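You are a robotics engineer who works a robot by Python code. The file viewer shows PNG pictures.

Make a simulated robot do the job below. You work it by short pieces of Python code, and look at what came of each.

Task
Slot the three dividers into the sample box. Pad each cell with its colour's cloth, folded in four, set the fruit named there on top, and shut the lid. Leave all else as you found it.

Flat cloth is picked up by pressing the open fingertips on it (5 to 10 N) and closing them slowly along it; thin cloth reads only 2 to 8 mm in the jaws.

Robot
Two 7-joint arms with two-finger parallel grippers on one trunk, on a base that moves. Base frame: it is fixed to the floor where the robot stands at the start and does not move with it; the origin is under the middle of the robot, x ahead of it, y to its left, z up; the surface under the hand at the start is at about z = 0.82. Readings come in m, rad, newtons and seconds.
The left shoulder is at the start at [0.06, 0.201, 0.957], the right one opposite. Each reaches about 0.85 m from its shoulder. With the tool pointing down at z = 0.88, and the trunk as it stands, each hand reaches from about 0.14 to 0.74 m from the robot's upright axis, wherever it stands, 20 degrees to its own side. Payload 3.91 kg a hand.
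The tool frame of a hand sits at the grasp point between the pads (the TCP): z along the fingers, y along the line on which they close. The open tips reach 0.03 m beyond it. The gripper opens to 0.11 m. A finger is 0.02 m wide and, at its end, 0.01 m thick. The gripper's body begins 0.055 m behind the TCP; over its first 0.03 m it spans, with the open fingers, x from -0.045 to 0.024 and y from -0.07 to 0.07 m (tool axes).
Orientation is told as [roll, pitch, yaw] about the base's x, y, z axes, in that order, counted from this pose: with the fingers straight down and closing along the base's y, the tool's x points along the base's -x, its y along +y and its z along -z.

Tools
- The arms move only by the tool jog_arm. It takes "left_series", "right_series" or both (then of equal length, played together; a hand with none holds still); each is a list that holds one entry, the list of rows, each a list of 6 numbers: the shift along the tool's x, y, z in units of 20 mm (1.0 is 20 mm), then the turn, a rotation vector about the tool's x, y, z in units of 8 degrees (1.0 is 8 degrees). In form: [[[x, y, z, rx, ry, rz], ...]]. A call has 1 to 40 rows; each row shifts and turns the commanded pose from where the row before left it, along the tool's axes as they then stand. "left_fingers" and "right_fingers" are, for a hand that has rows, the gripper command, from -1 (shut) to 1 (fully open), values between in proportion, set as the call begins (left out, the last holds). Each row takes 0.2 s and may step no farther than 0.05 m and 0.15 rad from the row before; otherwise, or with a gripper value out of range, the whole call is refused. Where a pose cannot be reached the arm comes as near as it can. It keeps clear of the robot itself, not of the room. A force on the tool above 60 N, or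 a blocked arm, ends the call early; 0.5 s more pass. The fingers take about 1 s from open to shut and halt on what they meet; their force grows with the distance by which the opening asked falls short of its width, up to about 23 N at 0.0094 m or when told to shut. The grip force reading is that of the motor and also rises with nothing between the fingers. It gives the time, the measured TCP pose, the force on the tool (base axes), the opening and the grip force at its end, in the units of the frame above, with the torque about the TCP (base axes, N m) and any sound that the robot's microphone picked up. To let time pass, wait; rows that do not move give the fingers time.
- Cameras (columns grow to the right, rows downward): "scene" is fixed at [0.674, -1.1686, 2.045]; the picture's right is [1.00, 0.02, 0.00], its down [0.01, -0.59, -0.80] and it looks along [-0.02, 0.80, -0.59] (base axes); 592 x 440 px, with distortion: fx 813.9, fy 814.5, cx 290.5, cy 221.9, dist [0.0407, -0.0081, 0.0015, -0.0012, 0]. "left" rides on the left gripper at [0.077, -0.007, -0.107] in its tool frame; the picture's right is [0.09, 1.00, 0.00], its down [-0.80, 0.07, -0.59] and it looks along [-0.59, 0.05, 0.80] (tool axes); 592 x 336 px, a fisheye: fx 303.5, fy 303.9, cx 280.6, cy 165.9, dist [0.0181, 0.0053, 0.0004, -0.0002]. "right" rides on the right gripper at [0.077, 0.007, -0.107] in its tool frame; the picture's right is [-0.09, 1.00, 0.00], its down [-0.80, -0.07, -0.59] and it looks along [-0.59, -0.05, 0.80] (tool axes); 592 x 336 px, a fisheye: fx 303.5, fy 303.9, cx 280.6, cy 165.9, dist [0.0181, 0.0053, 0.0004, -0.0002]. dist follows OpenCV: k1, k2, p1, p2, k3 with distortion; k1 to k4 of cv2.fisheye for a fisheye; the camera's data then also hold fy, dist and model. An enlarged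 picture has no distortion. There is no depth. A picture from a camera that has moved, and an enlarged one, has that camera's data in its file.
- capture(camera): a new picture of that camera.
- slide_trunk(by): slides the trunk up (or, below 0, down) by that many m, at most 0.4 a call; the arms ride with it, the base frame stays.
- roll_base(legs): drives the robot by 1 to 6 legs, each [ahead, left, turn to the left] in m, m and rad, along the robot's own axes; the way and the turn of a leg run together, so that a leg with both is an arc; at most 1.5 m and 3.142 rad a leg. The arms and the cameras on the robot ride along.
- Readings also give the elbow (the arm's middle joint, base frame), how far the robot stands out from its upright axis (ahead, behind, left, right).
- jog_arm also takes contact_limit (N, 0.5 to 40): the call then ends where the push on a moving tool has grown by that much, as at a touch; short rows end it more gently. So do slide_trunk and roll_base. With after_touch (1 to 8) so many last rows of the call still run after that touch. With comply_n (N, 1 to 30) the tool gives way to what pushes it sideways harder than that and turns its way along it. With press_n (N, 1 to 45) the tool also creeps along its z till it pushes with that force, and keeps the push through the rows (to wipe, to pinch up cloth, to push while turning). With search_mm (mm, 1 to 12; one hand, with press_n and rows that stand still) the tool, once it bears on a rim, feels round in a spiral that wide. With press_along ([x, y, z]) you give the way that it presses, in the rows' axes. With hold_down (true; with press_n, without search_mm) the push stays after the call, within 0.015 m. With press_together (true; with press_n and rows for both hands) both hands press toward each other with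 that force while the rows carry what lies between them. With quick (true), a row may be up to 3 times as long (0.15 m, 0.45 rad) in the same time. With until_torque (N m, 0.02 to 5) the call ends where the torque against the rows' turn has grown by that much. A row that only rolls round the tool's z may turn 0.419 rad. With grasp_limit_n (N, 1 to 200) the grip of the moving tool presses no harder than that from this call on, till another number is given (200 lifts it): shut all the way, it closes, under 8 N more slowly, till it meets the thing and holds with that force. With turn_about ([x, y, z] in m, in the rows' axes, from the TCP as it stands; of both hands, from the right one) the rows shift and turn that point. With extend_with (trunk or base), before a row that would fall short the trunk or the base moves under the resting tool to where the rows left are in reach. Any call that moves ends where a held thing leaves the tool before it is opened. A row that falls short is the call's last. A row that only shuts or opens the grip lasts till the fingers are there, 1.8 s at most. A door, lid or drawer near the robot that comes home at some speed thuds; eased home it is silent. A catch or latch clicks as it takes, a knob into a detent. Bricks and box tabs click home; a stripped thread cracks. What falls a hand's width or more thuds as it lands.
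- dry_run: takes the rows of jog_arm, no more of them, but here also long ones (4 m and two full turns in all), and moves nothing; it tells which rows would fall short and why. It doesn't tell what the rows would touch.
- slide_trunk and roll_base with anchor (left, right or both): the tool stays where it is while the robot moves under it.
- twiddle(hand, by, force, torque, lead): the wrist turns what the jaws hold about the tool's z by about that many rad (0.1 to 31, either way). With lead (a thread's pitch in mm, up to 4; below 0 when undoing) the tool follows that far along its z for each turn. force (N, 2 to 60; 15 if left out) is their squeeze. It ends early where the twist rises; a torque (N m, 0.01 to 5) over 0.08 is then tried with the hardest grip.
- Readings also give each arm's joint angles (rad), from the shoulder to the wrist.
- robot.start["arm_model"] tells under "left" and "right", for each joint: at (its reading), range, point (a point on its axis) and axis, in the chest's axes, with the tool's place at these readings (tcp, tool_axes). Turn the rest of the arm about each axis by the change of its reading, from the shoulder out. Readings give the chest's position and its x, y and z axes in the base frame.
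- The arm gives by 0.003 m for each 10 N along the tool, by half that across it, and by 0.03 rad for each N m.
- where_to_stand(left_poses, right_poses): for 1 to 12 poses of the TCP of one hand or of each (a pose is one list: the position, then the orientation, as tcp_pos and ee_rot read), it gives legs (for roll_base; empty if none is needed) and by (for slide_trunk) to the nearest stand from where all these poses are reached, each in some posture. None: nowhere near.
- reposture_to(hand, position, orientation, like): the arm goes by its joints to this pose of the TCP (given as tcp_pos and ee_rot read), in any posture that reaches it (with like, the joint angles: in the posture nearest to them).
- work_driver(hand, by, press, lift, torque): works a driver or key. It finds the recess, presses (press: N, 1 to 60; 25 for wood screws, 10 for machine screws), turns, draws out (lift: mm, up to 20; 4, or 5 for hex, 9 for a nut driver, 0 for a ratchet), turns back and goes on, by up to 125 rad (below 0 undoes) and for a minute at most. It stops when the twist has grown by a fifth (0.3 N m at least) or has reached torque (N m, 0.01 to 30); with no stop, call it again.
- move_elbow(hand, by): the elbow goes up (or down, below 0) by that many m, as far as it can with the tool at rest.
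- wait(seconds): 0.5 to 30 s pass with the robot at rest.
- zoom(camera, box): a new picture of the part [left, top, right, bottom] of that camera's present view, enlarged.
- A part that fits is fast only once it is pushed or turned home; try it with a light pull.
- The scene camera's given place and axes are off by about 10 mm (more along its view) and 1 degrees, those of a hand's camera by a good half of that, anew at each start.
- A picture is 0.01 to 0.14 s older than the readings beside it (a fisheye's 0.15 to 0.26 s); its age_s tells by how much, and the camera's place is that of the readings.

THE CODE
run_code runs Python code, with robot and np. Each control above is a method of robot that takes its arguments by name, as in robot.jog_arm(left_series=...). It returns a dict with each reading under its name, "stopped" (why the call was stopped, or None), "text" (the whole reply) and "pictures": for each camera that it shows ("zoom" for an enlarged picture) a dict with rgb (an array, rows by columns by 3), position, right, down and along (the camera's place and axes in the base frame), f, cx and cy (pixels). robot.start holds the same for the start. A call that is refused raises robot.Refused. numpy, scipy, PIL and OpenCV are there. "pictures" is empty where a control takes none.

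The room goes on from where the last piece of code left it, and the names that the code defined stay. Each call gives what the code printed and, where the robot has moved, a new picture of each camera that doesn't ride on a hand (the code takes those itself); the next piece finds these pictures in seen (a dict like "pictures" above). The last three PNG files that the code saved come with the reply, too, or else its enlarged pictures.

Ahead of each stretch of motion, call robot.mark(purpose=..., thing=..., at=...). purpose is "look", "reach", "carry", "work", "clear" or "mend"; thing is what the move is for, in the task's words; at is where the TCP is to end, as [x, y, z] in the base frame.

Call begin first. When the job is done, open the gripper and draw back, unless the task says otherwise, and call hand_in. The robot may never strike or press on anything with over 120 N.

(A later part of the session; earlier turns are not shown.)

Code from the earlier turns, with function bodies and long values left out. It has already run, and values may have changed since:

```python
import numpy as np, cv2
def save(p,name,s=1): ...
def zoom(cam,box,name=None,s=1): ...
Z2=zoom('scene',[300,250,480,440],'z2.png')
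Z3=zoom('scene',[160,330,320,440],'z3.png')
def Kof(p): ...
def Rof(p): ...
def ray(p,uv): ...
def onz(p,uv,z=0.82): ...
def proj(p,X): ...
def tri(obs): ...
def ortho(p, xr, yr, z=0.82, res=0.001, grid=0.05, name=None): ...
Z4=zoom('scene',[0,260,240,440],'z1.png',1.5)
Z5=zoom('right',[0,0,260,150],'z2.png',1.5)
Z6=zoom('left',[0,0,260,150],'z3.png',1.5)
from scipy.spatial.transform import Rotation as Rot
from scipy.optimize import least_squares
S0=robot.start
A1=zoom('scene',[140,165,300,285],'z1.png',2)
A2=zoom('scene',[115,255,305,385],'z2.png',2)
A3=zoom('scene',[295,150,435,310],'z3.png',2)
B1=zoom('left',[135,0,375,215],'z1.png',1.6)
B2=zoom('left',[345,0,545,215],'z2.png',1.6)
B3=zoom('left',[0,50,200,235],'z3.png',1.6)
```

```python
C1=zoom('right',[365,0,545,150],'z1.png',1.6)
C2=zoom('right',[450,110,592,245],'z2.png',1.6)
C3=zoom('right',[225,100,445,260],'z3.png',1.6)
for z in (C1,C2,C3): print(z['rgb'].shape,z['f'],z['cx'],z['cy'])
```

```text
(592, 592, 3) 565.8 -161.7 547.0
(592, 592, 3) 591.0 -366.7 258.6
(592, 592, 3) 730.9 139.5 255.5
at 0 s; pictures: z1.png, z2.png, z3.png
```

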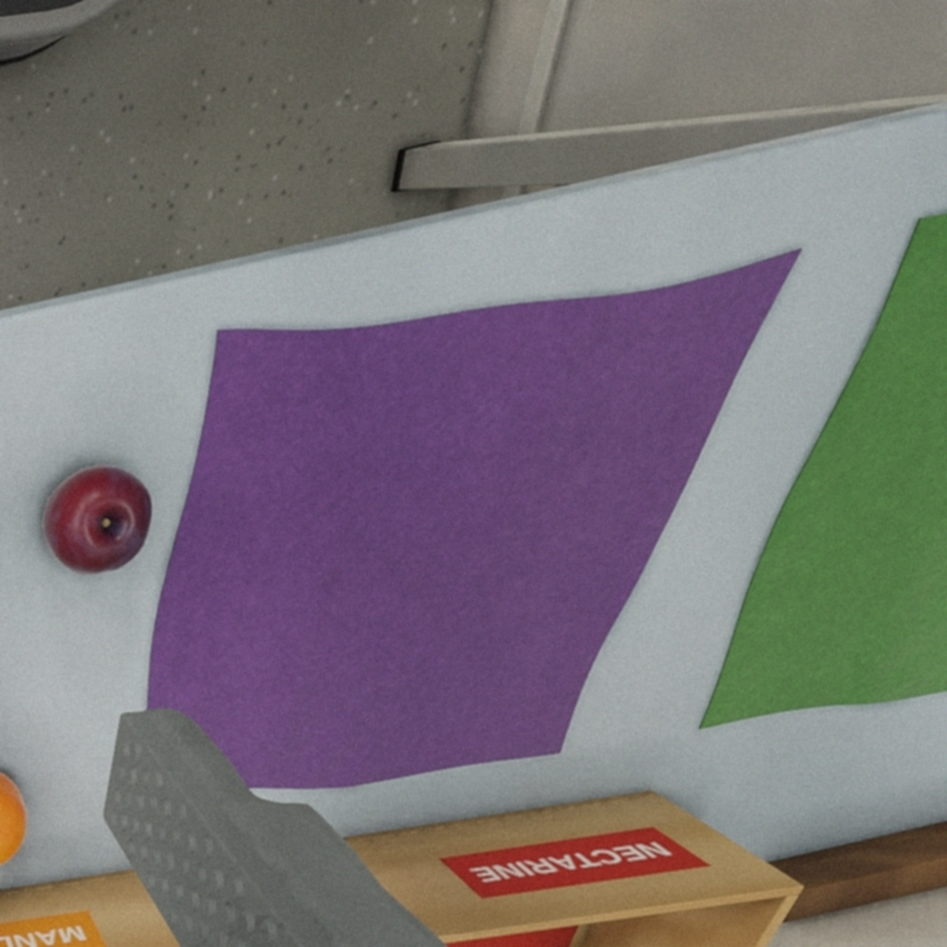

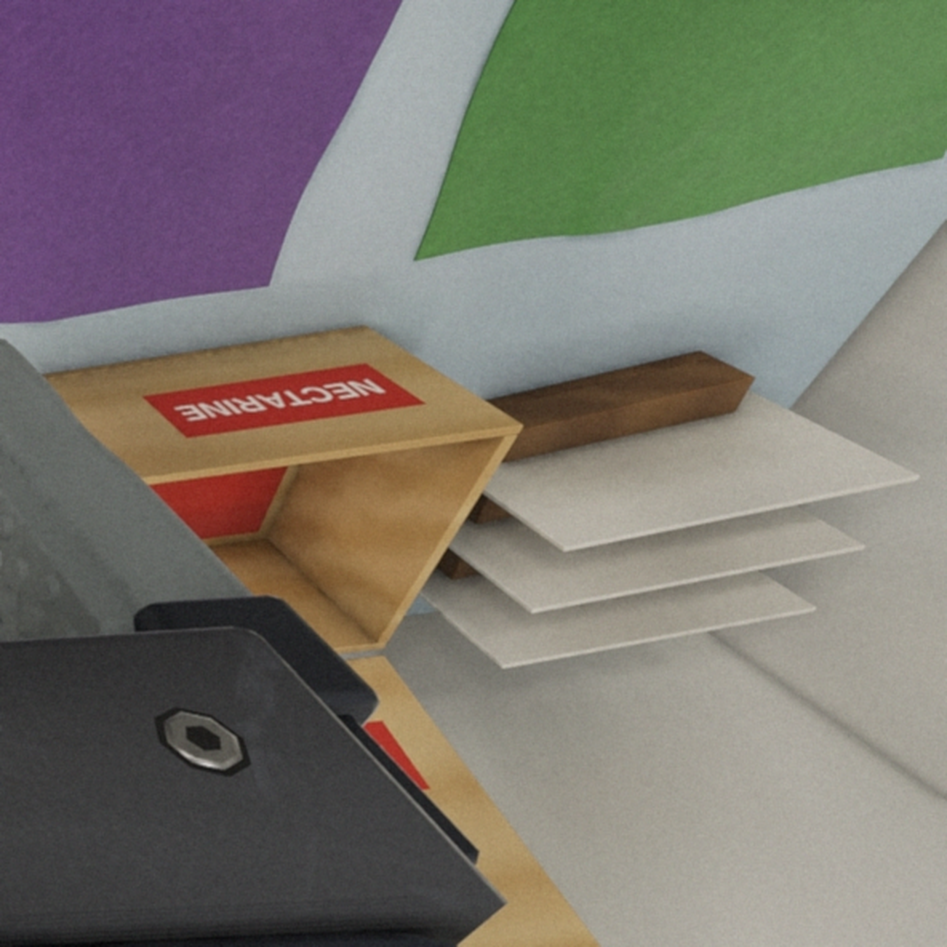

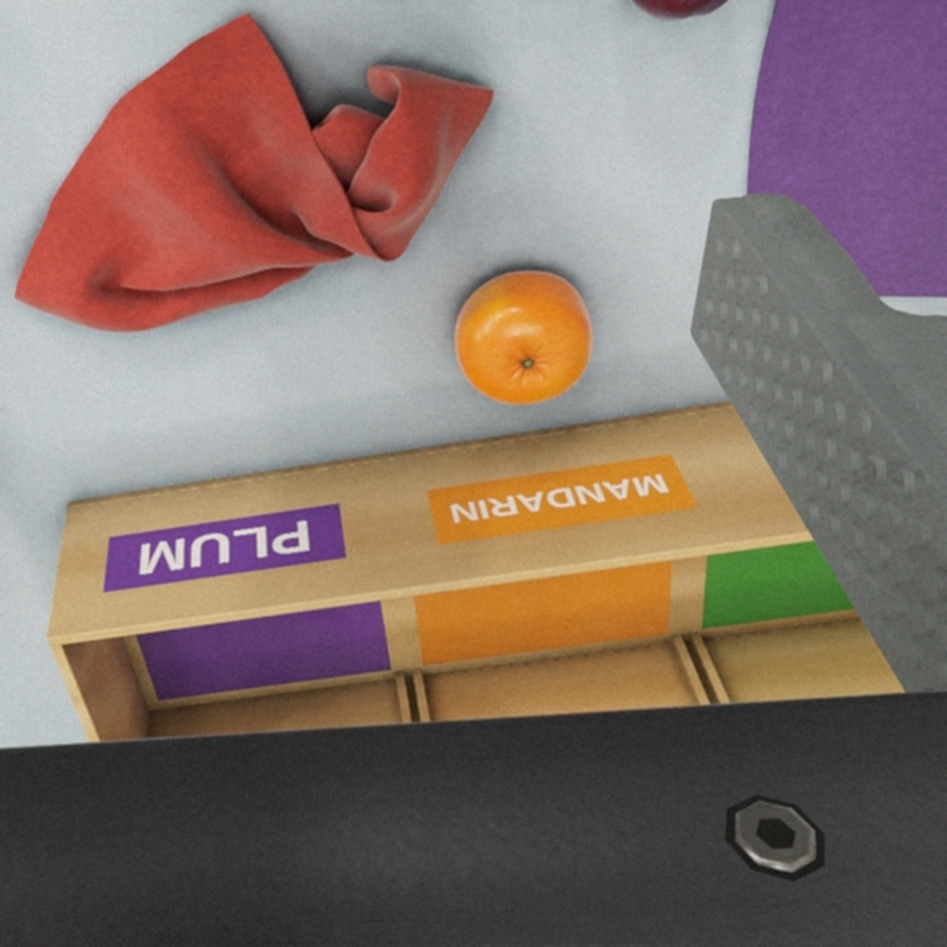

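```python
R0=np.diag([-1.,1,-1])
def Rtool(rpy): return Rot.from_euler('xyz',rpy).as_matrix()@R0
def rpy_of(R): return Rot.from_matrix(R@R0.T).as_euler('xyz')
def tcp(r,h): return np.array(r[h+'_tcp_pos'],float),Rtool(r[h+'_ee_rot'])
DELTA={c:np.zeros(6) for c in ('scene','left','right')}
def fix(p,cam,D=None):
    d=(D or DELTA)[cam]; R=Rof(p).astype(float)
    U,_,Vt=np.linalg.svd(R); R=U@Vt
    q=dict(p); q['position']=np.array(p['position'])+R.T@d[:3]
    R2=Rot.from_rotvec(d[3:]).as_matrix().T@R
    q['right'],q['down'],q['along']=R2
    return q
OBS=[]; KNOWN={}
def add(p,cam,s,d,w=1.0):
    q={k:v for k,v in p.items() if k!='rgb'}
    for n,uv in d.items(): OBS.append((q,cam,n,(np.array(uv,float)+0.5)/s-0.5,w))
add(A1,'scene',2,dict(G_nl=(312,311),G_fl=(1007,261),G_fr=(1095,685),G_nr=(329,743),P_nl=(332,830),P_fl=(1118,832),Lf1=(218,365),Lf2=(280,118)))
add(A2,'scene',2,dict(Rf1=(144,448),P_nl=(435,179),P_fl=(1097,180),P_fr=(1104,650),P_nr=(364,649),plum=(538,673),mand=(1076,798)))
add(A3,'scene',2,dict(B_tFL=(264,427),B_tBL=(673,407),B_iBL=(648,586),red_BL=(636,599),d1f=(398,133),d1n=(492,324),d2f=(511,119),d2n=(612,308),d3f=(623,105),rack_tFL=(346,282),lid_bL=(683,403)))
add(Z2,'scene',1,dict(gr_BR=(308,229),or_BL=(315,245),or_BR=(342,368),pu_BL=(349,386)))
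add(Z3,'scene',1,dict(R1=(162,405)))
add(B1,'left',1.6,dict(P_nr=(261,145),P_nl=(885,185),P_fl=(773,695),P_fr=(316,675),G_fr=(913,692),plum=(106,344),B_bFL=(881,752),N_bl=(850,790),N_tl=(865,838),N_br=(631,793),M_bl=(248,798)))
add(B1,'left',1.6,dict(La=(221,486),Lb=(236,601)),0.3)
add(B2,'left',1.6,dict(G_nr=(161,283),G_nl=(696,245),G_fl=(480,692)))
add(B2,'left',1.6,dict(Lc=(123,592),Ld=(96,673)),0.3)
add(B3,'left',1.6,dict(B_bFR=(452,620),B_tFR=(341,725),R1=(487,249),PL_br=(456,652),PL_tr=(414,694)))
add(C1,'right',1.6,dict(P_nr=(217,330),P_nl=(802,249),P_fl=(561,752),G_nr=(919,218),G_fr=(700,728),plum=(106,523),B_bFL=(651,791),B_tFL=(803,887),N_bl=(655,828),N_tl=(708,865),N_br=(441,859)))
add(C2,'right',1.6,dict(B_tBL=(383,648),B_iBL=(267,539),red_BL=(258,531),d1f=(918,477),d1n=(565,549),d2f=(864,547),d2n=(533,611),d3f=(815,608),rack_tFL=(754,377),lid_bL=(386,657)))
add(C3,'right',1.6,dict(R1=(249,14),mand=(527,364),B_bFR=(70,502),B_tFR=(49,638),PL_br=(109,537),PL_tr=(104,592),M_bl=(672,455),pu_BL=(389,669),or_BR=(423,665),or_BL=(669,633),gr_BR=(702,628)))
add(C3,'right',1.6,dict(Rc=(713,200),Rd=(692,332)),0.3)
pL,RL=tcp(S0,'left'); pR,RR=tcp(S0,'right')
KNOWN.update(Lf1=pL+RL@[0,-0.064,0.0295],Lf2=pL+RL@[0,0.055,0.03],Rf1=pR+RR@[0,-0.064,0.0295],
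 La=pL+RL@[0.0095,-0.055,0.0295],Lb=pL+RL@[-0.0095,-0.055,0.0295],Lc=pL+RL@[0.0095,0.055,0.0295],Ld=pL+RL@[-0.0095,0.055,0.0295],
 Rc=pR+RR@[0.0095,0.055,0.0295],Rd=pR+RR@[-0.0095,0.055,0.0295])
SAMEZ=[['G_nl','G_fl','G_fr','G_nr','P_nl','P_fl','P_fr','P_nr'],['B_tFL','B_tBL','B_tFR'],['B_bFL','B_bFR'],['red_BL','gr_BR','or_BL','or_BR','pu_BL'],['d1f','d1n','d2f','d2n','d3f']]
ZPRI={'P_fl':(0.822,0.005)}
PTS={}
def BA(verbose=True):
    global PTS
    names=sorted({o[2] for o in OBS}); cams=['scene','left','right']
    X0=[]
    for n in names:
        if n in KNOWN: X0.append(KNOWN[n])
        elif n in PTS: X0.append(PTS[n])
        else: X0.append(tri([(fix(o[0],o[1]),o[3]) for o in OBS if o[2]==n])[0])
    idx={n:i for i,n in enumerate(names)}
    groups={}
    for o in OBS: groups.setdefault(id(o[0]),[]).append(o)
    G=[(g[0][0],g[0][1],[idx[o[2]] for o in g],np.array([o[3] for o in g]),np.array([o[4] for o in g]),[o[2] for o in g]) for g in groups.values()]
    def res(x,det=False):
        D={c:x[6*i:6*i+6] for i,c in enumerate(cams)}; X=x[18:].reshape(-1,3); r=[]; dd=[]
        for p,c,ii,uv,w,nn in G:
            e=(proj(fix(p,c,D),X[ii])-uv)*w[:,None]/0.8; r.append(e.ravel()); dd+= [(c,n,np.round(a,1).tolist()) for n,a in zip(nn,e)]
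        if det: return dd
        r.append(D['scene']/[.008,.008,.015,.012,.012,.012])
        for c in cams[1:]: r.append(D[c]/[.004,.004,.008,.008,.008,.008])
        for n in KNOWN:
            if n in idx: r.append((X[idx[n]]-KNOWN[n])/0.001)
        for g in SAMEZ:
            z=X[[idx[n] for n in g],2]; r.append((z-z.mean())/0.0005)
        for n,(z,s) in ZPRI.items(): r.append([(X[idx[n],2]-z)/s])
        return np.concatenate(r)
    s=least_squares(res,np.r_[np.concatenate([DELTA[c] for c in cams]),np.ravel(X0)],loss='soft_l1',x_scale=0.01)
    for i,c in enumerate(cams): DELTA[c]=s.x[6*i:6*i+6].copy()
    PTS={n:s.x[18:].reshape(-1,3)[i] for n,i in idx.items()}
    if verbose:
        print('cost',s.cost,len(s.fun))
        for c in cams: print(c,(DELTA[c][:3]*1000).round(1),np.degrees(DELTA[c][3:]).round(2))
        print([d for d in res(s.x,True) if max(map(abs,d[2]))>1.5])
BA()
for n,v in PTS.items(): print(n,v.round(4),((v-KNOWN[n])*1000).round(1) if n in KNOWN else '')
```

```text
cost 12.546041686652721 245
scene [  1.2  -1.8 -17.8] [ 0.56 -0.05 -0.  ]
left [-2.   4.8 -2.1] [0.2  0.22 0.28]
right [-4.  -4.1  7.9] [0.23 0.16 0.23]
[('scene', 'lid_bL', [-0.0, -1.6])]
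B_bFL [0.6767 0.3715 0.8208] 
B_bFR [ 0.7416 -0.2852  0.821 ] 
B_iBL [0.8462 0.3832 0.8269] 
B_tBL [0.8517 0.3903 0.9185] 
B_tFL [0.6769 0.3724 0.9186] 
B_tFR [ 0.7422 -0.2849  0.9185] 
G_fl [0.5959 0.6252 0.8205] 
G_fr [0.6341 0.3786 0.8204] 
G_nl [0.3475 0.5884 0.8204] 
G_nr [0.3851 0.3427 0.8203] 
La [0.3999 0.1222 1.1351] [-0.1 -0.3  0.1]
Lb [0.4191 0.1223 1.1352] [ 0.1 -0.3  0.2]
Lc [0.3999 0.2326 1.1351] [0.2 0.  0.1]
Ld [0.4182 0.2328 1.1348] [-0.5  0.2 -0.2]
Lf1 [0.4093 0.1133 1.1346] [-0.2 -0.3 -0.4]
Lf2 [0.4095 0.2328 1.1347] [0.3 0.2 0.2]
M_bl [0.7099 0.021  0.8564] 
N_bl [0.6778 0.3463 0.8561] 
N_br [0.6891 0.2279 0.8565] 
N_tl [0.6786 0.3463 0.8929] 
PL_br [ 0.7391 -0.2606  0.8543] 
PL_tr [ 0.7396 -0.2603  0.893 ] 
P_fl [0.6431 0.303  0.8204] 
P_fr [0.6508 0.0542 0.8204] 
P_nl [0.3919 0.2983 0.8205] 
P_nr [0.3996 0.0494 0.8203] 
R1 [ 0.488  -0.1676  0.8233] 
Rc [ 0.4032 -0.113   1.1746] [0.  0.6 0.2]
Rd [ 0.4221 -0.1128  1.1746] [-0.1  0.8  0.2]
Rf1 [ 0.4126 -0.2329  1.1741] [ 0.2 -0.3 -0.3]
d1f [0.7379 0.6128 0.9145] 
d1n [0.7768 0.4562 0.9145] 
d2f [0.7914 0.6261 0.9145] 
d2n [0.8303 0.4697 0.9145] 
d3f [0.8447 0.6392 0.9144] 
gr_BR [0.8696 0.0692 0.8253] 
lid_bL [0.8558 0.3909 0.9218] 
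mand [ 0.6442 -0.0545  0.8634] 
or_BL [0.8738 0.0504 0.8249] 
or_BR [ 0.8849 -0.0939  0.8254] 
plum [ 0.4679 -0.0059  0.866 ] 
pu_BL [ 0.8883 -0.1138  0.8253] 
rack_tFL [0.7147 0.5848 0.8484] 
red_BL [0.8403 0.3761 0.8251]
at 0 s; pictures: none, as the robot has not moved
```

```python
TH=np.arctan2(PTS['B_tFR'][0]-PTS['B_tFL'][0],PTS['B_tFL'][1]-PTS['B_tFR'][1]); print(np.degrees(TH))
RT=Rot.from_euler('z',TH).as_matrix()
def W(u,v=None,z=None):
    a=np.array(u if v is None else [u,v,z],float); return a@RT.T
def T(X): return np.array(X,float)@RT
def zf(cam,box,name=None,s=2):
    p=zoom(cam,box,name,s); p['cam']=cam; p['s']=s; return p
def px(p,uv): return (np.array(uv,float)+0.5)/p.get('s',1)-0.5
def F(p): return fix(p,p['cam'])
def onplane(p,uv,n,d):
    q=F(p); r=ray(q,px(p,uv)); o=q['position']; n=np.array(n,float)
    t=(d-o@n)/(r@n); X=o+r*t[:,None]; return X[0] if len(X)==1 else X
def Tz(p,uv,z): return T(onplane(p,uv,[0,0,1],z))
def Tu(p,uv,u): return T(onplane(p,uv,RT[:,0],u))
def Tv(p,uv,v): return T(onplane(p,uv,RT[:,1],v))
for n,v in PTS.items(): print(n,T(v).round(4),end='; ')
D1=zf('scene',[315,255,420,355],'z1.png')
D2=zf('scene',[325,340,430,440],'z2.png')
D3=zf('scene',[100,180,200,330],'z3.png')
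```

```text
5.679076453566787
B_bFL [0.7101 0.3027 0.8208]; B_bFR [ 0.7098 -0.3572  0.821 ]; B_iBL [0.8799 0.2976 0.8269]; B_tBL [0.8862 0.3041 0.9185]; B_tFL [0.7104 0.3035 0.9186]; B_tFR [ 0.7104 -0.357   0.9185]; G_fl [0.6549 0.5631 0.8205]; G_fr [0.6684 0.314  0.8204]; G_nl [0.404  0.5512 0.8204]; G_nr [0.4171 0.3029 0.8203]; La [0.41   0.0821 1.1351]; Lb [0.4291 0.0802 1.1352]; Lc [0.421  0.1919 1.1351]; Ld [0.4392 0.1903 1.1348]; Lf1 [0.4185 0.0722 1.1346]; Lf2 [0.4306 0.1911 1.1347]; M_bl [ 0.7085 -0.0493  0.8564]; N_bl [0.7087 0.2775 0.8561]; N_br [0.7083 0.1586 0.8565]; N_tl [0.7095 0.2774 0.8929]; PL_br [ 0.7097 -0.3325  0.8543]; PL_tr [ 0.7103 -0.3322  0.893 ]; P_fl [0.6699 0.2379 0.8204]; P_fr [ 0.653  -0.0105  0.8204]; P_nl [0.4195 0.2581 0.8205]; P_nr [0.4025 0.0096 0.8203]; R1 [ 0.469  -0.215   0.8233]; Rc [ 0.3901 -0.1523  1.1746]; Rd [ 0.4088 -0.154   1.1746]; Rf1 [ 0.3876 -0.2725  1.1741]; d1f [0.7949 0.5368 0.9145]; d1n [0.8181 0.3771 0.9145]; d2f [0.8495 0.5447 0.9145]; d2n [0.8727 0.3852 0.9145]; d3f [0.9038 0.5525 0.9144]; gr_BR [ 0.8722 -0.0172  0.8253]; lid_bL [0.8903 0.3043 0.9218]; mand [ 0.6356 -0.118   0.8634]; or_BL [ 0.8745 -0.0364  0.8249]; or_BR [ 0.8712 -0.181   0.8254]; plum [ 0.465  -0.0522  0.866 ]; pu_BL [ 0.8727 -0.2012  0.8253]; rack_tFL [0.7691 0.5112 0.8484]; red_BL [0.8734 0.2911 0.8251];
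at 0 s; pictures: z1.png, z2.png, z3.png
```

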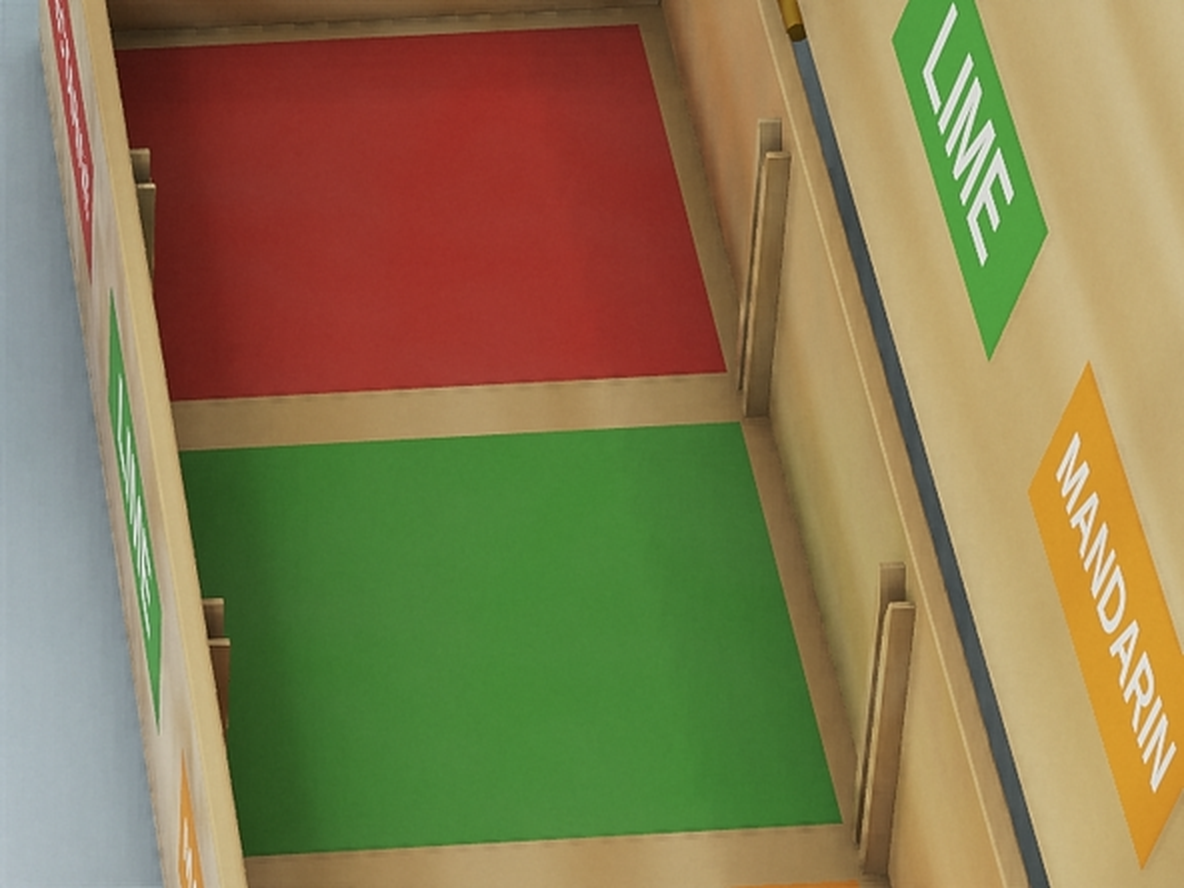

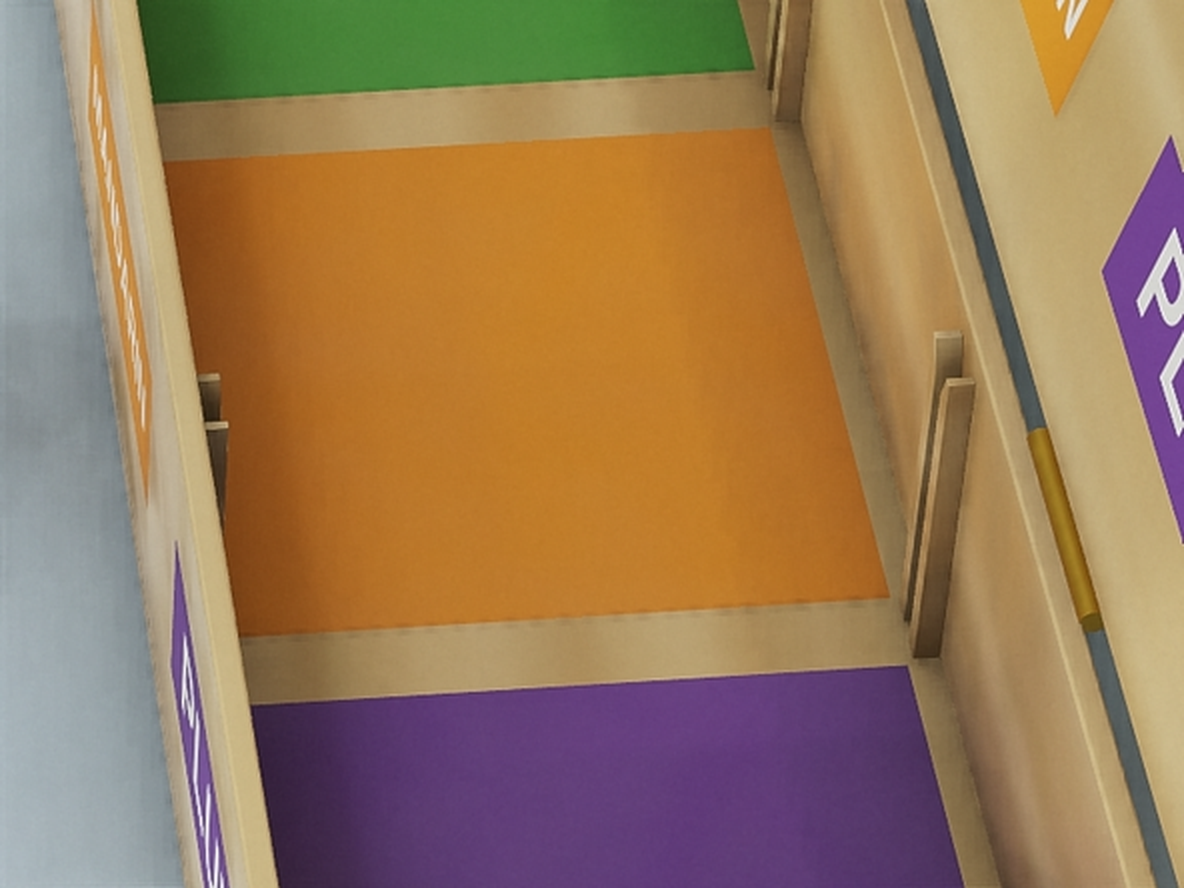

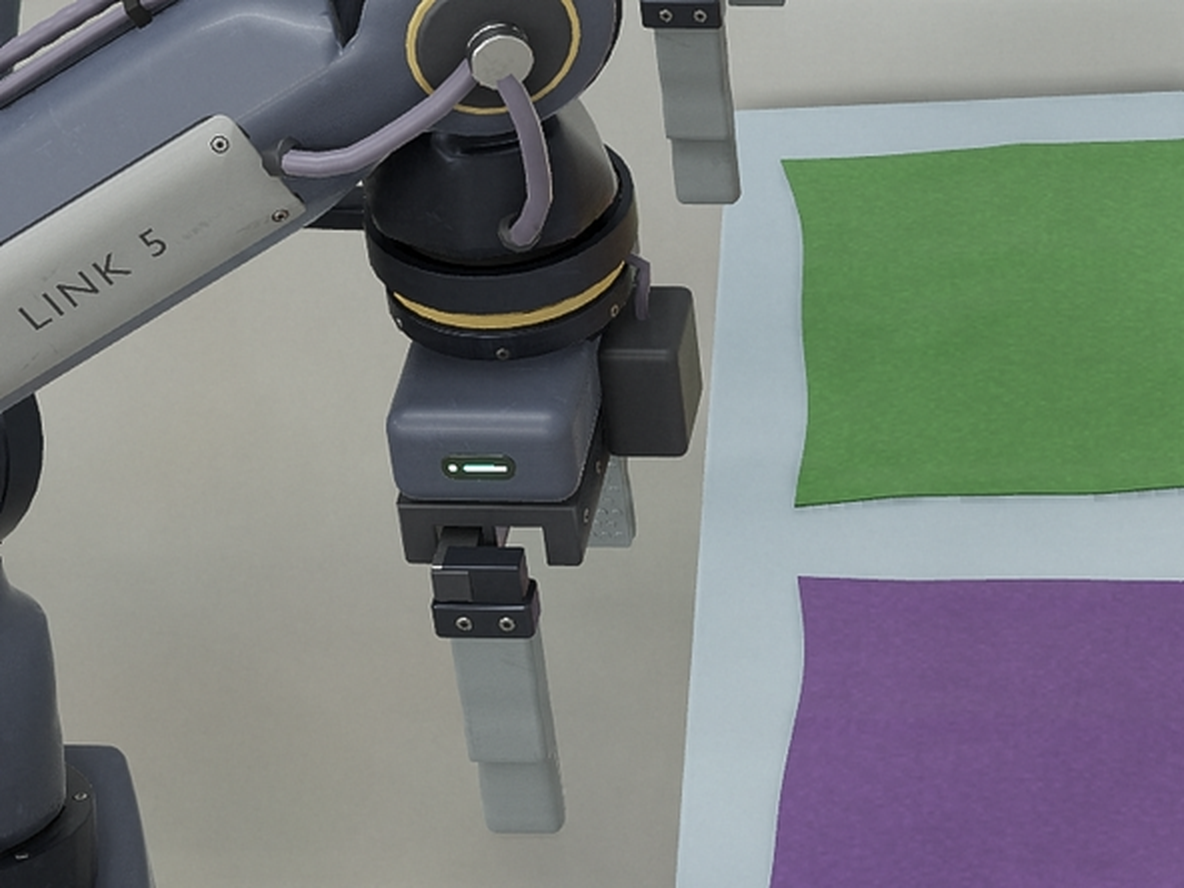

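```python
np.set_printoptions(precision=4,suppress=True,linewidth=160)
print('back rails at wall', Tu(D1,[(780,120),(789,154),(769,416),(904,564),(914,604),(888,874)],0.880), Tu(D2,[(961,334),(973,381),(939,657)],0.880))
print('rails on floor', Tz(D1,[(746,416),(769,416),(738,390),(866,875),(888,874),(856,845)],0.8255),Tz(D2,[(914,657),(939,657),(904,622)],0.8255))
for z in (0.9,0.905,0.91):
    print(z,Tz(D1,[(758,121),(780,120),(767,155),(789,154),(149,150),(155,184),(881,565),(890,605),(223,600),(230,640)],z)[:,:2].tolist())
print('patch edges',Tz(D1,[(726,372),(174,402),(739,422),(182,451),(841,822),(246,856)],0.8253),Tz(D2,[(770,128),(165,162),(888,597),(242,637),(906,666),(254,706)],0.8253))
A3['cam']='scene';A3['s']=2; Z2['cam']='scene';Z2['s']=1
print('lid',Tv(A3,[(822,60),(831,62),(683,403)],0.3035),Tv(Z2,[(521,297),(527,297)],-0.357))
print('hinge',Tu(D2,[(1037,432),(1091,622)],0.889))
# gripper, right hand, in tool axes
for y in (-0.05,-0.055,-0.06,-0.065,-0.07,-0.075):
    X=onplane(D3,[(410,562),(580,563),(400,503),(575,505),(392,420),(436,637),(532,637),(440,572),(470,760),(550,760)],RR[:,1],RR[:,1]@pR+y)
    print(y,((X-pR)@RR)[:,[0,2]].round(3).tolist())
for y in (-0.01,-0.02,-0.03):
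    X=onplane(D3,[(688,454),(678,352)],RR[:,1],RR[:,1]@pR+y);print(y,((X-pR)@RR)[:,[0,2]].round(3).tolist())
```

```text
back rails at wall [[ 0.88    0.1425  0.912 ]
 [ 0.88    0.1295  0.9116]
 [ 0.88    0.1252  0.829 ]
 [ 0.88   -0.022   0.9132]
 [ 0.88   -0.0346  0.9123]
 [ 0.88   -0.0378  0.8288]] [[ 0.88   -0.1853  0.9128]
 [ 0.88   -0.198   0.912 ]
 [ 0.88   -0.2001  0.8278]]
rails on floor [[ 0.8751  0.1295  0.8255]
 [ 0.8809  0.129   0.8255]
 [ 0.8747  0.1396  0.8255]
 [ 0.8756 -0.0346  0.8255]
 [ 0.8809 -0.0347  0.8255]
 [ 0.8751 -0.0245  0.8255]] [[ 0.8752 -0.1977  0.8255]
 [ 0.8806 -0.1981  0.8255]
 [ 0.8749 -0.1878  0.8255]]
0.9 [[0.8777824905175693, 0.15699210945790373], [0.8833890036445801, 0.15695804581133588], [0.877720456937898, 0.14346768742396057], [0.8832934517476655, 0.1434314807600738], [0.7233031557924698, 0.1574120723756779], [0.7234130694769547, 0.14401075584385006], [0.8783035010845535, -0.007848858144864414], [0.8778642503624063, -0.021491387144641955], [0.723403378726228, -0.007833664462450872], [0.7235089280856022, -0.021364119646631565]]
0.905 [[0.8763887732115808, 0.15094289393107863], [0.8819710584022109, 0.15090897748685259], [0.8763270077032737, 0.13747691621523533], [0.8818759194224208, 0.13744086601450656], [0.7225770041211411, 0.15136104202480394], [0.7226864428255994, 0.1380176378240443], [0.8769075322880958, -0.013185731368096172], [0.8764701797401454, -0.026769305663373336], [0.7226767939523973, -0.013170603343527747], [0.7227818871917008, -0.026642588138006292]]
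0.91 [[0.8749950559055923, 0.14489367840425355], [0.8805531131598417, 0.1448599091623695], [0.8749335584686494, 0.13148614500650968], [0.8804583870971764, 0.13145025126893908], [0.7218508524498124, 0.1453100116739298], [0.7219598161742439, 0.132024519804239], [0.8755115634916383, -0.01852260459132771], [0.8750761091178845, -0.032047224182104726], [0.7219502091785664, -0.01850754222460439], [0.7220548462977995, -0.031921056629381224]]
patch edges [[ 0.8729  0.1469  0.8253]
 [ 0.73    0.1463  0.8253]
 [ 0.8729  0.1276  0.8253]
 [ 0.73    0.1275  0.8253]
 [ 0.8729 -0.0164  0.8253]
 [ 0.7298 -0.0168  0.8253]] [[ 0.8733 -0.0362  0.8253]
 [ 0.7297 -0.0362  0.8253]
 [ 0.8729 -0.1803  0.8253]
 [ 0.7298 -0.1807  0.8253]
 [ 0.873  -0.1999  0.8253]
 [ 0.73   -0.2     0.8253]]
lid [[0.9362 0.3035 1.0906]
 [0.94   0.3035 1.0895]
 [0.8902 0.3035 0.921 ]] [[ 0.9371 -0.357   1.0908]
 [ 0.9413 -0.357   1.0905]]
hinge [[ 0.889  -0.2176  0.9169]
 [ 0.889  -0.2691  0.917 ]]
-0.05 [[0.022, -0.051], [-0.022, -0.052], [0.023, -0.071], [-0.023, -0.071], [0.021, -0.098], [0.019, -0.026], [-0.007, -0.026], [0.015, -0.048], [0.015, 0.017], [-0.007, 0.017]]
-0.055 [[0.021, -0.055], [-0.023, -0.056], [0.021, -0.075], [-0.024, -0.075], [0.02, -0.102], [0.017, -0.03], [-0.008, -0.031], [0.014, -0.052], [0.013, 0.013], [-0.008, 0.012]]
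-0.06 [[0.019, -0.06], [-0.024, -0.06], [0.02, -0.079], [-0.025, -0.079], [0.018, -0.106], [0.016, -0.034], [-0.009, -0.035], [0.012, -0.056], [0.012, 0.008], [-0.009, 0.008]]
-0.065 [[0.018, -0.064], [-0.026, -0.064], [0.018, -0.083], [-0.026, -0.083], [0.017, -0.11], [0.014, -0.039], [-0.011, -0.039], [0.011, -0.061], [0.01, 0.004], [-0.011, 0.003]]
-0.07 [[0.016, -0.068], [-0.027, -0.069], [0.017, -0.087], [-0.028, -0.087], [0.015, -0.114], [0.013, -0.043], [-0.012, -0.044], [0.009, -0.065], [0.009, -0.001], [-0.012, -0.001]]
-0.075 [[0.015, -0.072], [-0.028, -0.073], [0.015, -0.091], [-0.029, -0.092], [0.014, -0.118], [0.011, -0.047], [-0.013, -0.048], [0.008, -0.069], [0.008, -0.005], [-0.013, -0.006]]
-0.01 [[-0.045, -0.057], [-0.045, -0.091]]
-0.02 [[-0.047, -0.065], [-0.047, -0.098]]
-0.03 [[-0.049, -0.073], [-0.049, -0.106]]
at 0 s; pictures: none, as the robot has not moved
```

```python
from scipy.spatial.transform import Slerp
from scipy.interpolate import CubicSpline
ST={'r':S0}; LOG=[]
def upd(r,show=True):
    ST['r']=r; LOG.append({k:v for k,v in r.items() if k!='pictures'})
    if show: status()
    return r
def cur(h): return tcp(ST['r'],h)
def curT(h):
    p,R=cur(h); return T(p),RT.T@R
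def status(hs=('left','right')):
    r=ST['r']; x,y,hd=r['robot x, y, heading']; b=T([x,y,0])
    print('t',r['time_s'],'stopped',r['stopped'],'| base u,v,hd',b[:2],round(np.degrees(hd-TH),1),'chest z',r['chest position'][2])
    for h in hs:
        p,R=curT(h); print(' ',h,'T',p,'rpy',np.degrees(rpy_of(R)).round(1),'F',T(r[h+'_force']).round(1),'open',r[h+'_opening'],'gf',r[h+'_gripper_force'],'elb',T(r[h+'_elbow']).round(2),'q',np.round(r[h+'_joint angles'],2))
    extra=[l for l in r['text'].split('\n') if not any(l.startswith(k) for k in ('left_','right_','time_s','trunk travel','robot x','stands out','chest '))]
    if extra: print('  ',extra)
def ori(yaw=0,pitch=0,roll=0):
    # table-frame tool axes; degrees. pitch>0: fingers point away from the camera side (wrist leans to the camera side)
    return Rot.from_euler('z',yaw,degrees=True).as_matrix()@Rot.from_euler('y',-pitch,degrees=True).as_matrix()@Rot.from_euler('x',roll,degrees=True).as_matrix()@R0
def dense(h,wps,blend=0.04,start=None):
    # wps: list of (pos, R or None) in table frame; corners are rounded. returns dense positions and rotations
    p0,Rr=start if start is not None else curT(h); Ps=[np.array(p0)]; Rs=[Rr]
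    for p,R in wps:
        Ps.append(np.array(p,float)); Rs.append(Rs[-1] if R is None else R)
    L=[max(np.linalg.norm(Ps[i+1]-Ps[i]),0.3*Rot.from_matrix(Rs[i].T@Rs[i+1]).magnitude(),1e-5) for i in range(len(Ps)-1)]
    return Ps,Rs,L
def sample(Ps,Rs,L,s,blend):
    S=np.r_[0,np.cumsum(L)]; sl=Slerp(S,Rot.from_matrix(np.array(Rs))); Pa=np.array(Ps)
    lin=lambda t: np.array([np.interp(t,S,Pa[:,k]) for k in range(3)])
    out=[]
    for t in np.clip(s,0,S[-1]):
        p=lin(t); R=sl(t)
        for i in range(1,len(S)-1):
            b=min(blend,L[i-1]/2,L[i]/2)
            if abs(t-S[i])<b:
                a=(t-S[i]+b)/(2*b); p=(1-a)**2*lin(S[i]-b)+2*a*(1-a)*Pa[i]+a*a*lin(S[i]+b)
                Ri=sl(S[i]); R=Ri*Rot.from_rotvec((1-a)**2*(Ri.inv()*sl(S[i]-b)).as_rotvec()+a*a*(Ri.inv()*sl(min(S[i]+b,S[-1]))).as_rotvec())
        out.append((p,R.as_matrix()))
    return out
def prof(n):
    w=np.ones(n)
    if n>=6: w[0]=w[-1]=0.35; w[1]=w[-2]=0.75
    elif n>=3: w[0]=w[-1]=0.55
    return np.cumsum(w)/w.sum()
def to_rows(p0,Rr,poses):
    rows=[]
    for p,R in poses:
        rows.append([float(a) for a in np.r_[Rr.T@(p-p0)/0.02,Rot.from_matrix(Rr.T@R).as_rotvec()/np.radians(8)]]); p0,Rr=p,R
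    return rows
def plan(left=None,right=None,step=0.04,blend=0.04,n=None,hold=0):
    D={h:dense(h,w) for h,w in (('left',left),('right',right)) if w is not None}
    if len(D)==2 and len(left)==len(right):
        Lm=np.maximum(D['left'][2],D['right'][2]).tolist(); D={h:(d[0],d[1],Lm) for h,d in D.items()}
    Lmax=max(sum(d[2]) for d in D.values())
    if n is None:
        n=1
        while Lmax*np.diff(np.r_[0,prof(n)]).max()>step: n+=1
    out={};PO={}
    for h,(Ps,Rs,L) in D.items():
        po=sample(Ps,Rs,L,prof(n)*sum(L),blend); PO[h]=po
        out[h+'_series']=[to_rows(Ps[0],Rs[0],po)+[[0.]*6]*hold]
    ST['plan']=PO
    return out
def fing(w): return float(np.clip(w/0.055-1,-1,1))
def dry(left=None,right=None,**k):
    a=plan(left,right,**k); t=robot.dry_run(**a)['text']; print(len(list(a.values())[0][0]),'rows:',t)
def go(left=None,right=None,lf=None,rf=None,step=0.04,blend=0.04,n=None,hold=0,show=True,**kw):
    a=plan(left,right,step,blend,n,hold)
    if lf is not None: a['left_fingers']=fing(lf)
    if rf is not None: a['right_fingers']=fing(rf)
    return upd(robot.jog_arm(**a,**kw),show)
def mark(purpose,thing,at): robot.mark(purpose=purpose,thing=thing,at=[float(a) for a in W(at)])
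def base_leg(u,v,hd):
    x,y,h0=ST['r']['robot x, y, heading']; t=W(u,v,0); dx,dy=t[0]-x,t[1]-y; dh=np.radians(hd)+TH-h0
    d=np.array([np.cos(h0)*dx+np.sin(h0)*dy,-np.sin(h0)*dx+np.cos(h0)*dy])
    if abs(dh)>1e-4:
        M=np.array([[np.sin(dh),-(1-np.cos(dh))],[1-np.cos(dh),np.sin(dh)]])/dh; d=np.linalg.solve(M,d)
    return [float(d[0]),float(d[1]),float(dh)]
print(ori(0,20)[:,2])
mark('reach','divider',[0.806,0.457,0.905])
upd(robot.slide_trunk(by=0.17,anchor='both'))
E1=zf('scene',[0,200,200,440],'z1.png')
```

```text
[ 0.342   0.     -0.9397]
t 3.0 stopped None | base u,v,hd [-0.0008  0.0018] -5.4 chest z 1.1258
  left T [0.4253 0.1365 1.1638] rpy [-0.   0.2 -5.6] F [ 0.2 -0.   0. ] open 0.11 gf 0.1 elb [0.16 0.28 1.44] q [-0.27  0.22  0.03  1.72 -0.35  1.34  0.4 ]
  right T [ 0.3941 -0.2086  1.2028] rpy [-0.   0.1 -5.8] F [ 0.2 -0.   0.1] open 0.11 gf 0.1 elb [ 0.1  -0.3   1.45] q [-0.39  0.21 -0.05  1.61 -0.32  1.45  0.4 ]
at 3 s; pictures: scene, z1.png
```

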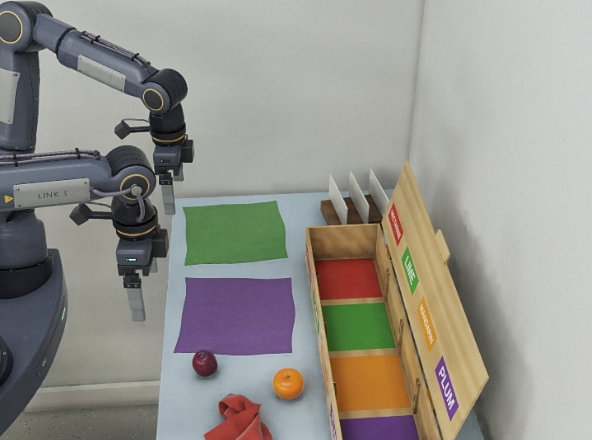

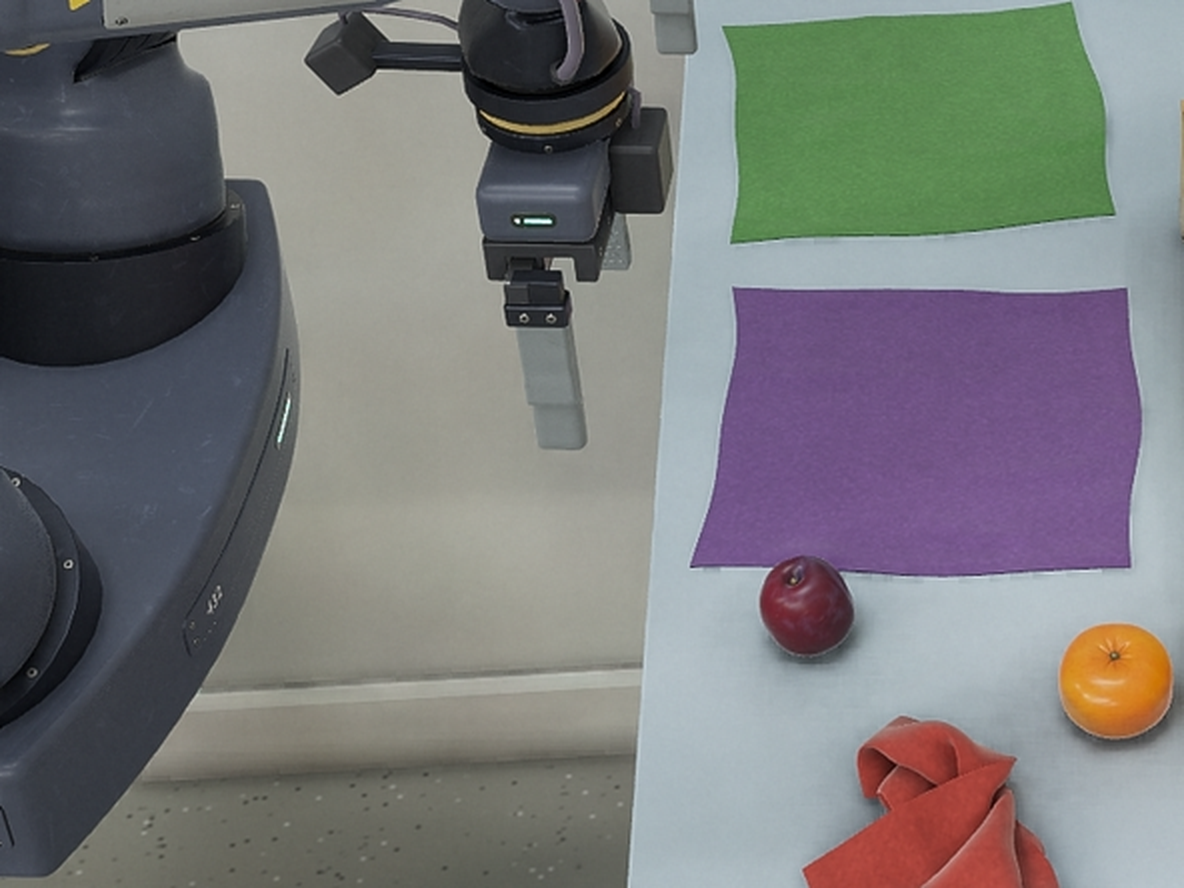

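```python
Z4['cam']='scene';Z4['s']=1.5
a=F(Z4); a['position']=a['position']+[0,0,0.1691]
b=F(E1)
for n,u1,u2 in (('led',(281,413),(285,422)),('432',(218,596),(214,600)),('corner',(258,173),(262,181)),('screw',(84,574),(68,565))):
    print(n,tri([(a,px(Z4,u1)),(b,px(E1,u2))]))
for y in (-0.21,-0.22,-0.23,-0.24): print(y,onplane(E1,[(20,765),(50,875)],[0,1,0],y).tolist())
for z in (0.86,0.88,0.9,0.92): print(z,onplane(E1,[(298,350),(293,460),(262,570),(190,705),(120,800),(52,875)],[0,0,1],z)[:,:2].round(3).tolist())
```

```text
led (array([0.1791, 0.0625, 0.9153]), [0.0001, 0.0001])
432 (array([ 0.1799, -0.083 ,  0.9242]), [0.0, 0.0])
corner (array([0.1341, 0.2209, 0.9617]), [0.0003, 0.0003])
screw (array([ 0.133 , -0.1297,  0.995 ]), [0.0, 0.0])
-0.21 [[0.12332831043738302, -0.20999999999999996, 0.9410550408728373], [0.12092317220895454, -0.20999999999999996, 0.8606405685383143]]
-0.22 [[0.1290105980548647, -0.21999999999999997, 0.9525387813372763], [0.12663020936410274, -0.21999999999999986, 0.8729517961668827]]
-0.23 [[0.13469288567234627, -0.22999999999999998, 0.9640225218017153], [0.13233724651925094, -0.22999999999999998, 0.8852630237954513]]
-0.24 [[0.14037517328982796, -0.24, 0.9755062622661543], [0.13804428367439914, -0.24, 0.8975742514240199]]
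0.86 [[0.147, 0.187], [0.168, 0.091], [0.172, 0.003], [0.159, -0.097], [0.141, -0.161], [0.122, -0.209]]
0.88 [[0.156, 0.164], [0.176, 0.069], [0.181, -0.017], [0.168, -0.115], [0.15, -0.178], [0.131, -0.226]]
0.9 [[0.165, 0.141], [0.185, 0.048], [0.189, -0.037], [0.177, -0.133], [0.159, -0.195], [0.14, -0.242]]
0.92 [[0.174, 0.118], [0.193, 0.027], [0.197, -0.057], [0.185, -0.151], [0.168, -0.212], [0.149, -0.258]]
at 3 s; pictures: none, as the robot has not moved
```

```python
leg=base_leg(0.20,0.07,-25); print(leg)
mark('reach','divider',[0.806,0.457,0.912])
upd(robot.roll_base(legs=[leg]))
print(ST['r']['stands out'])
DV=[(T(PTS['d1f'])+T(PTS['d1n']))/2,(T(PTS['d2f'])+T(PTS['d2n']))/2]; DV.append(2*DV[1]-DV[0])
e=T(PTS['d1f'])-T(PTS['d1n'])+T(PTS['d2f'])-T(PTS['d2n']); RY=np.degrees(np.arctan2(e[1],e[0])); print(DV,RY)
SL=[0.1371,-0.0265,-0.1902]; UC=0.7983
for i,j in ((0,2),(1,1),(2,0)):
    d=DV[i]
    dry(left=[(d+[0,0,0.07],ori(RY)),(d,None),(d+[0,0,0.1],None),([UC-0.02,0.25,1.03],ori(0)),([UC,SL[j],1.02],None),([UC,SL[j],0.915],None)],step=0.08,blend=0.005)
```

```text
[0.17678651232507966, 0.1190464996321557, -0.3422137304113591]
t 5.0 stopped None | base u,v,hd [0.2052 0.0651] -25.6 chest z 1.1256
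  left T [0.6495 0.0527 1.1639] rpy [ -0.    0.2 -25.4] F [ 0.1 -0.2  0.1] open 0.11 gf 0.0 elb [0.45 0.28 1.44] q [-0.27  0.22  0.03  1.71 -0.35  1.34  0.4 ]
  right T [ 0.5039 -0.2614  1.2031] rpy [  0.    0.1 -25.5] F [0. 0. 0.] open 0.11 gf 0.0 elb [ 0.19 -0.25  1.44] q [-0.39  0.21 -0.05  1.6  -0.32  1.45  0.4 ]
[0.46, 0.29, 0.37, 0.36]
[array([0.8065, 0.4569, 0.9145]), array([0.8611, 0.465 , 0.9145]), array([0.9157, 0.473 , 0.9145])] 98.28499195117857
26 rows: every row is in reach
24 rows: every row is in reach
22 rows: every row is in reach
at 5 s; pictures: scene
```

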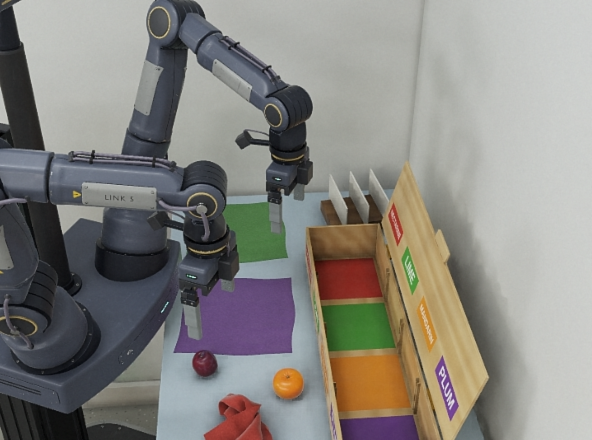

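```python
H1=zf('left',[150,0,500,215],'z1.png',1.6); S1=ST['r']
mark('reach','divider',DV[0]+[0,0,-0.002])
go(left=[(DV[0]+[-0.02,-0.03,0.12],ori(RY-8)),(DV[0]+[0,0,0.06],ori(RY))],lf=0.036)
S2=ST['r']
H2=zf('left',[150,0,450,215],'z2.png',1.6)
E2=zf('scene',[300,110,410,230],'z3.png')
```

```text
t 9.3 stopped None | base u,v,hd [0.2051 0.0651] -25.6 chest z 1.1257
  left T [0.8054 0.4583 0.9746] rpy [ 0.1  0.2 98.4] F [-0.4 -0.3  0.3] open 0.0362 gf 0.0 elb [0.58 0.32 1.35] q [ 0.54  0.62 -0.52  1.29  0.11  1.    1.18]
  right T [ 0.5035 -0.2603  1.2033] rpy [ -0.1   0.  -25.5] F [-0.  -0.1  0.3] open 0.11 gf 0.1 elb [ 0.19 -0.25  1.45] q [-0.39  0.21 -0.05  1.61 -0.32  1.45  0.4 ]
   ["left joints allow a turn about the tool's z of: [4.712, -2.269]"]
at 9 s; pictures: scene, z1.png, z2.png, z3.png
```

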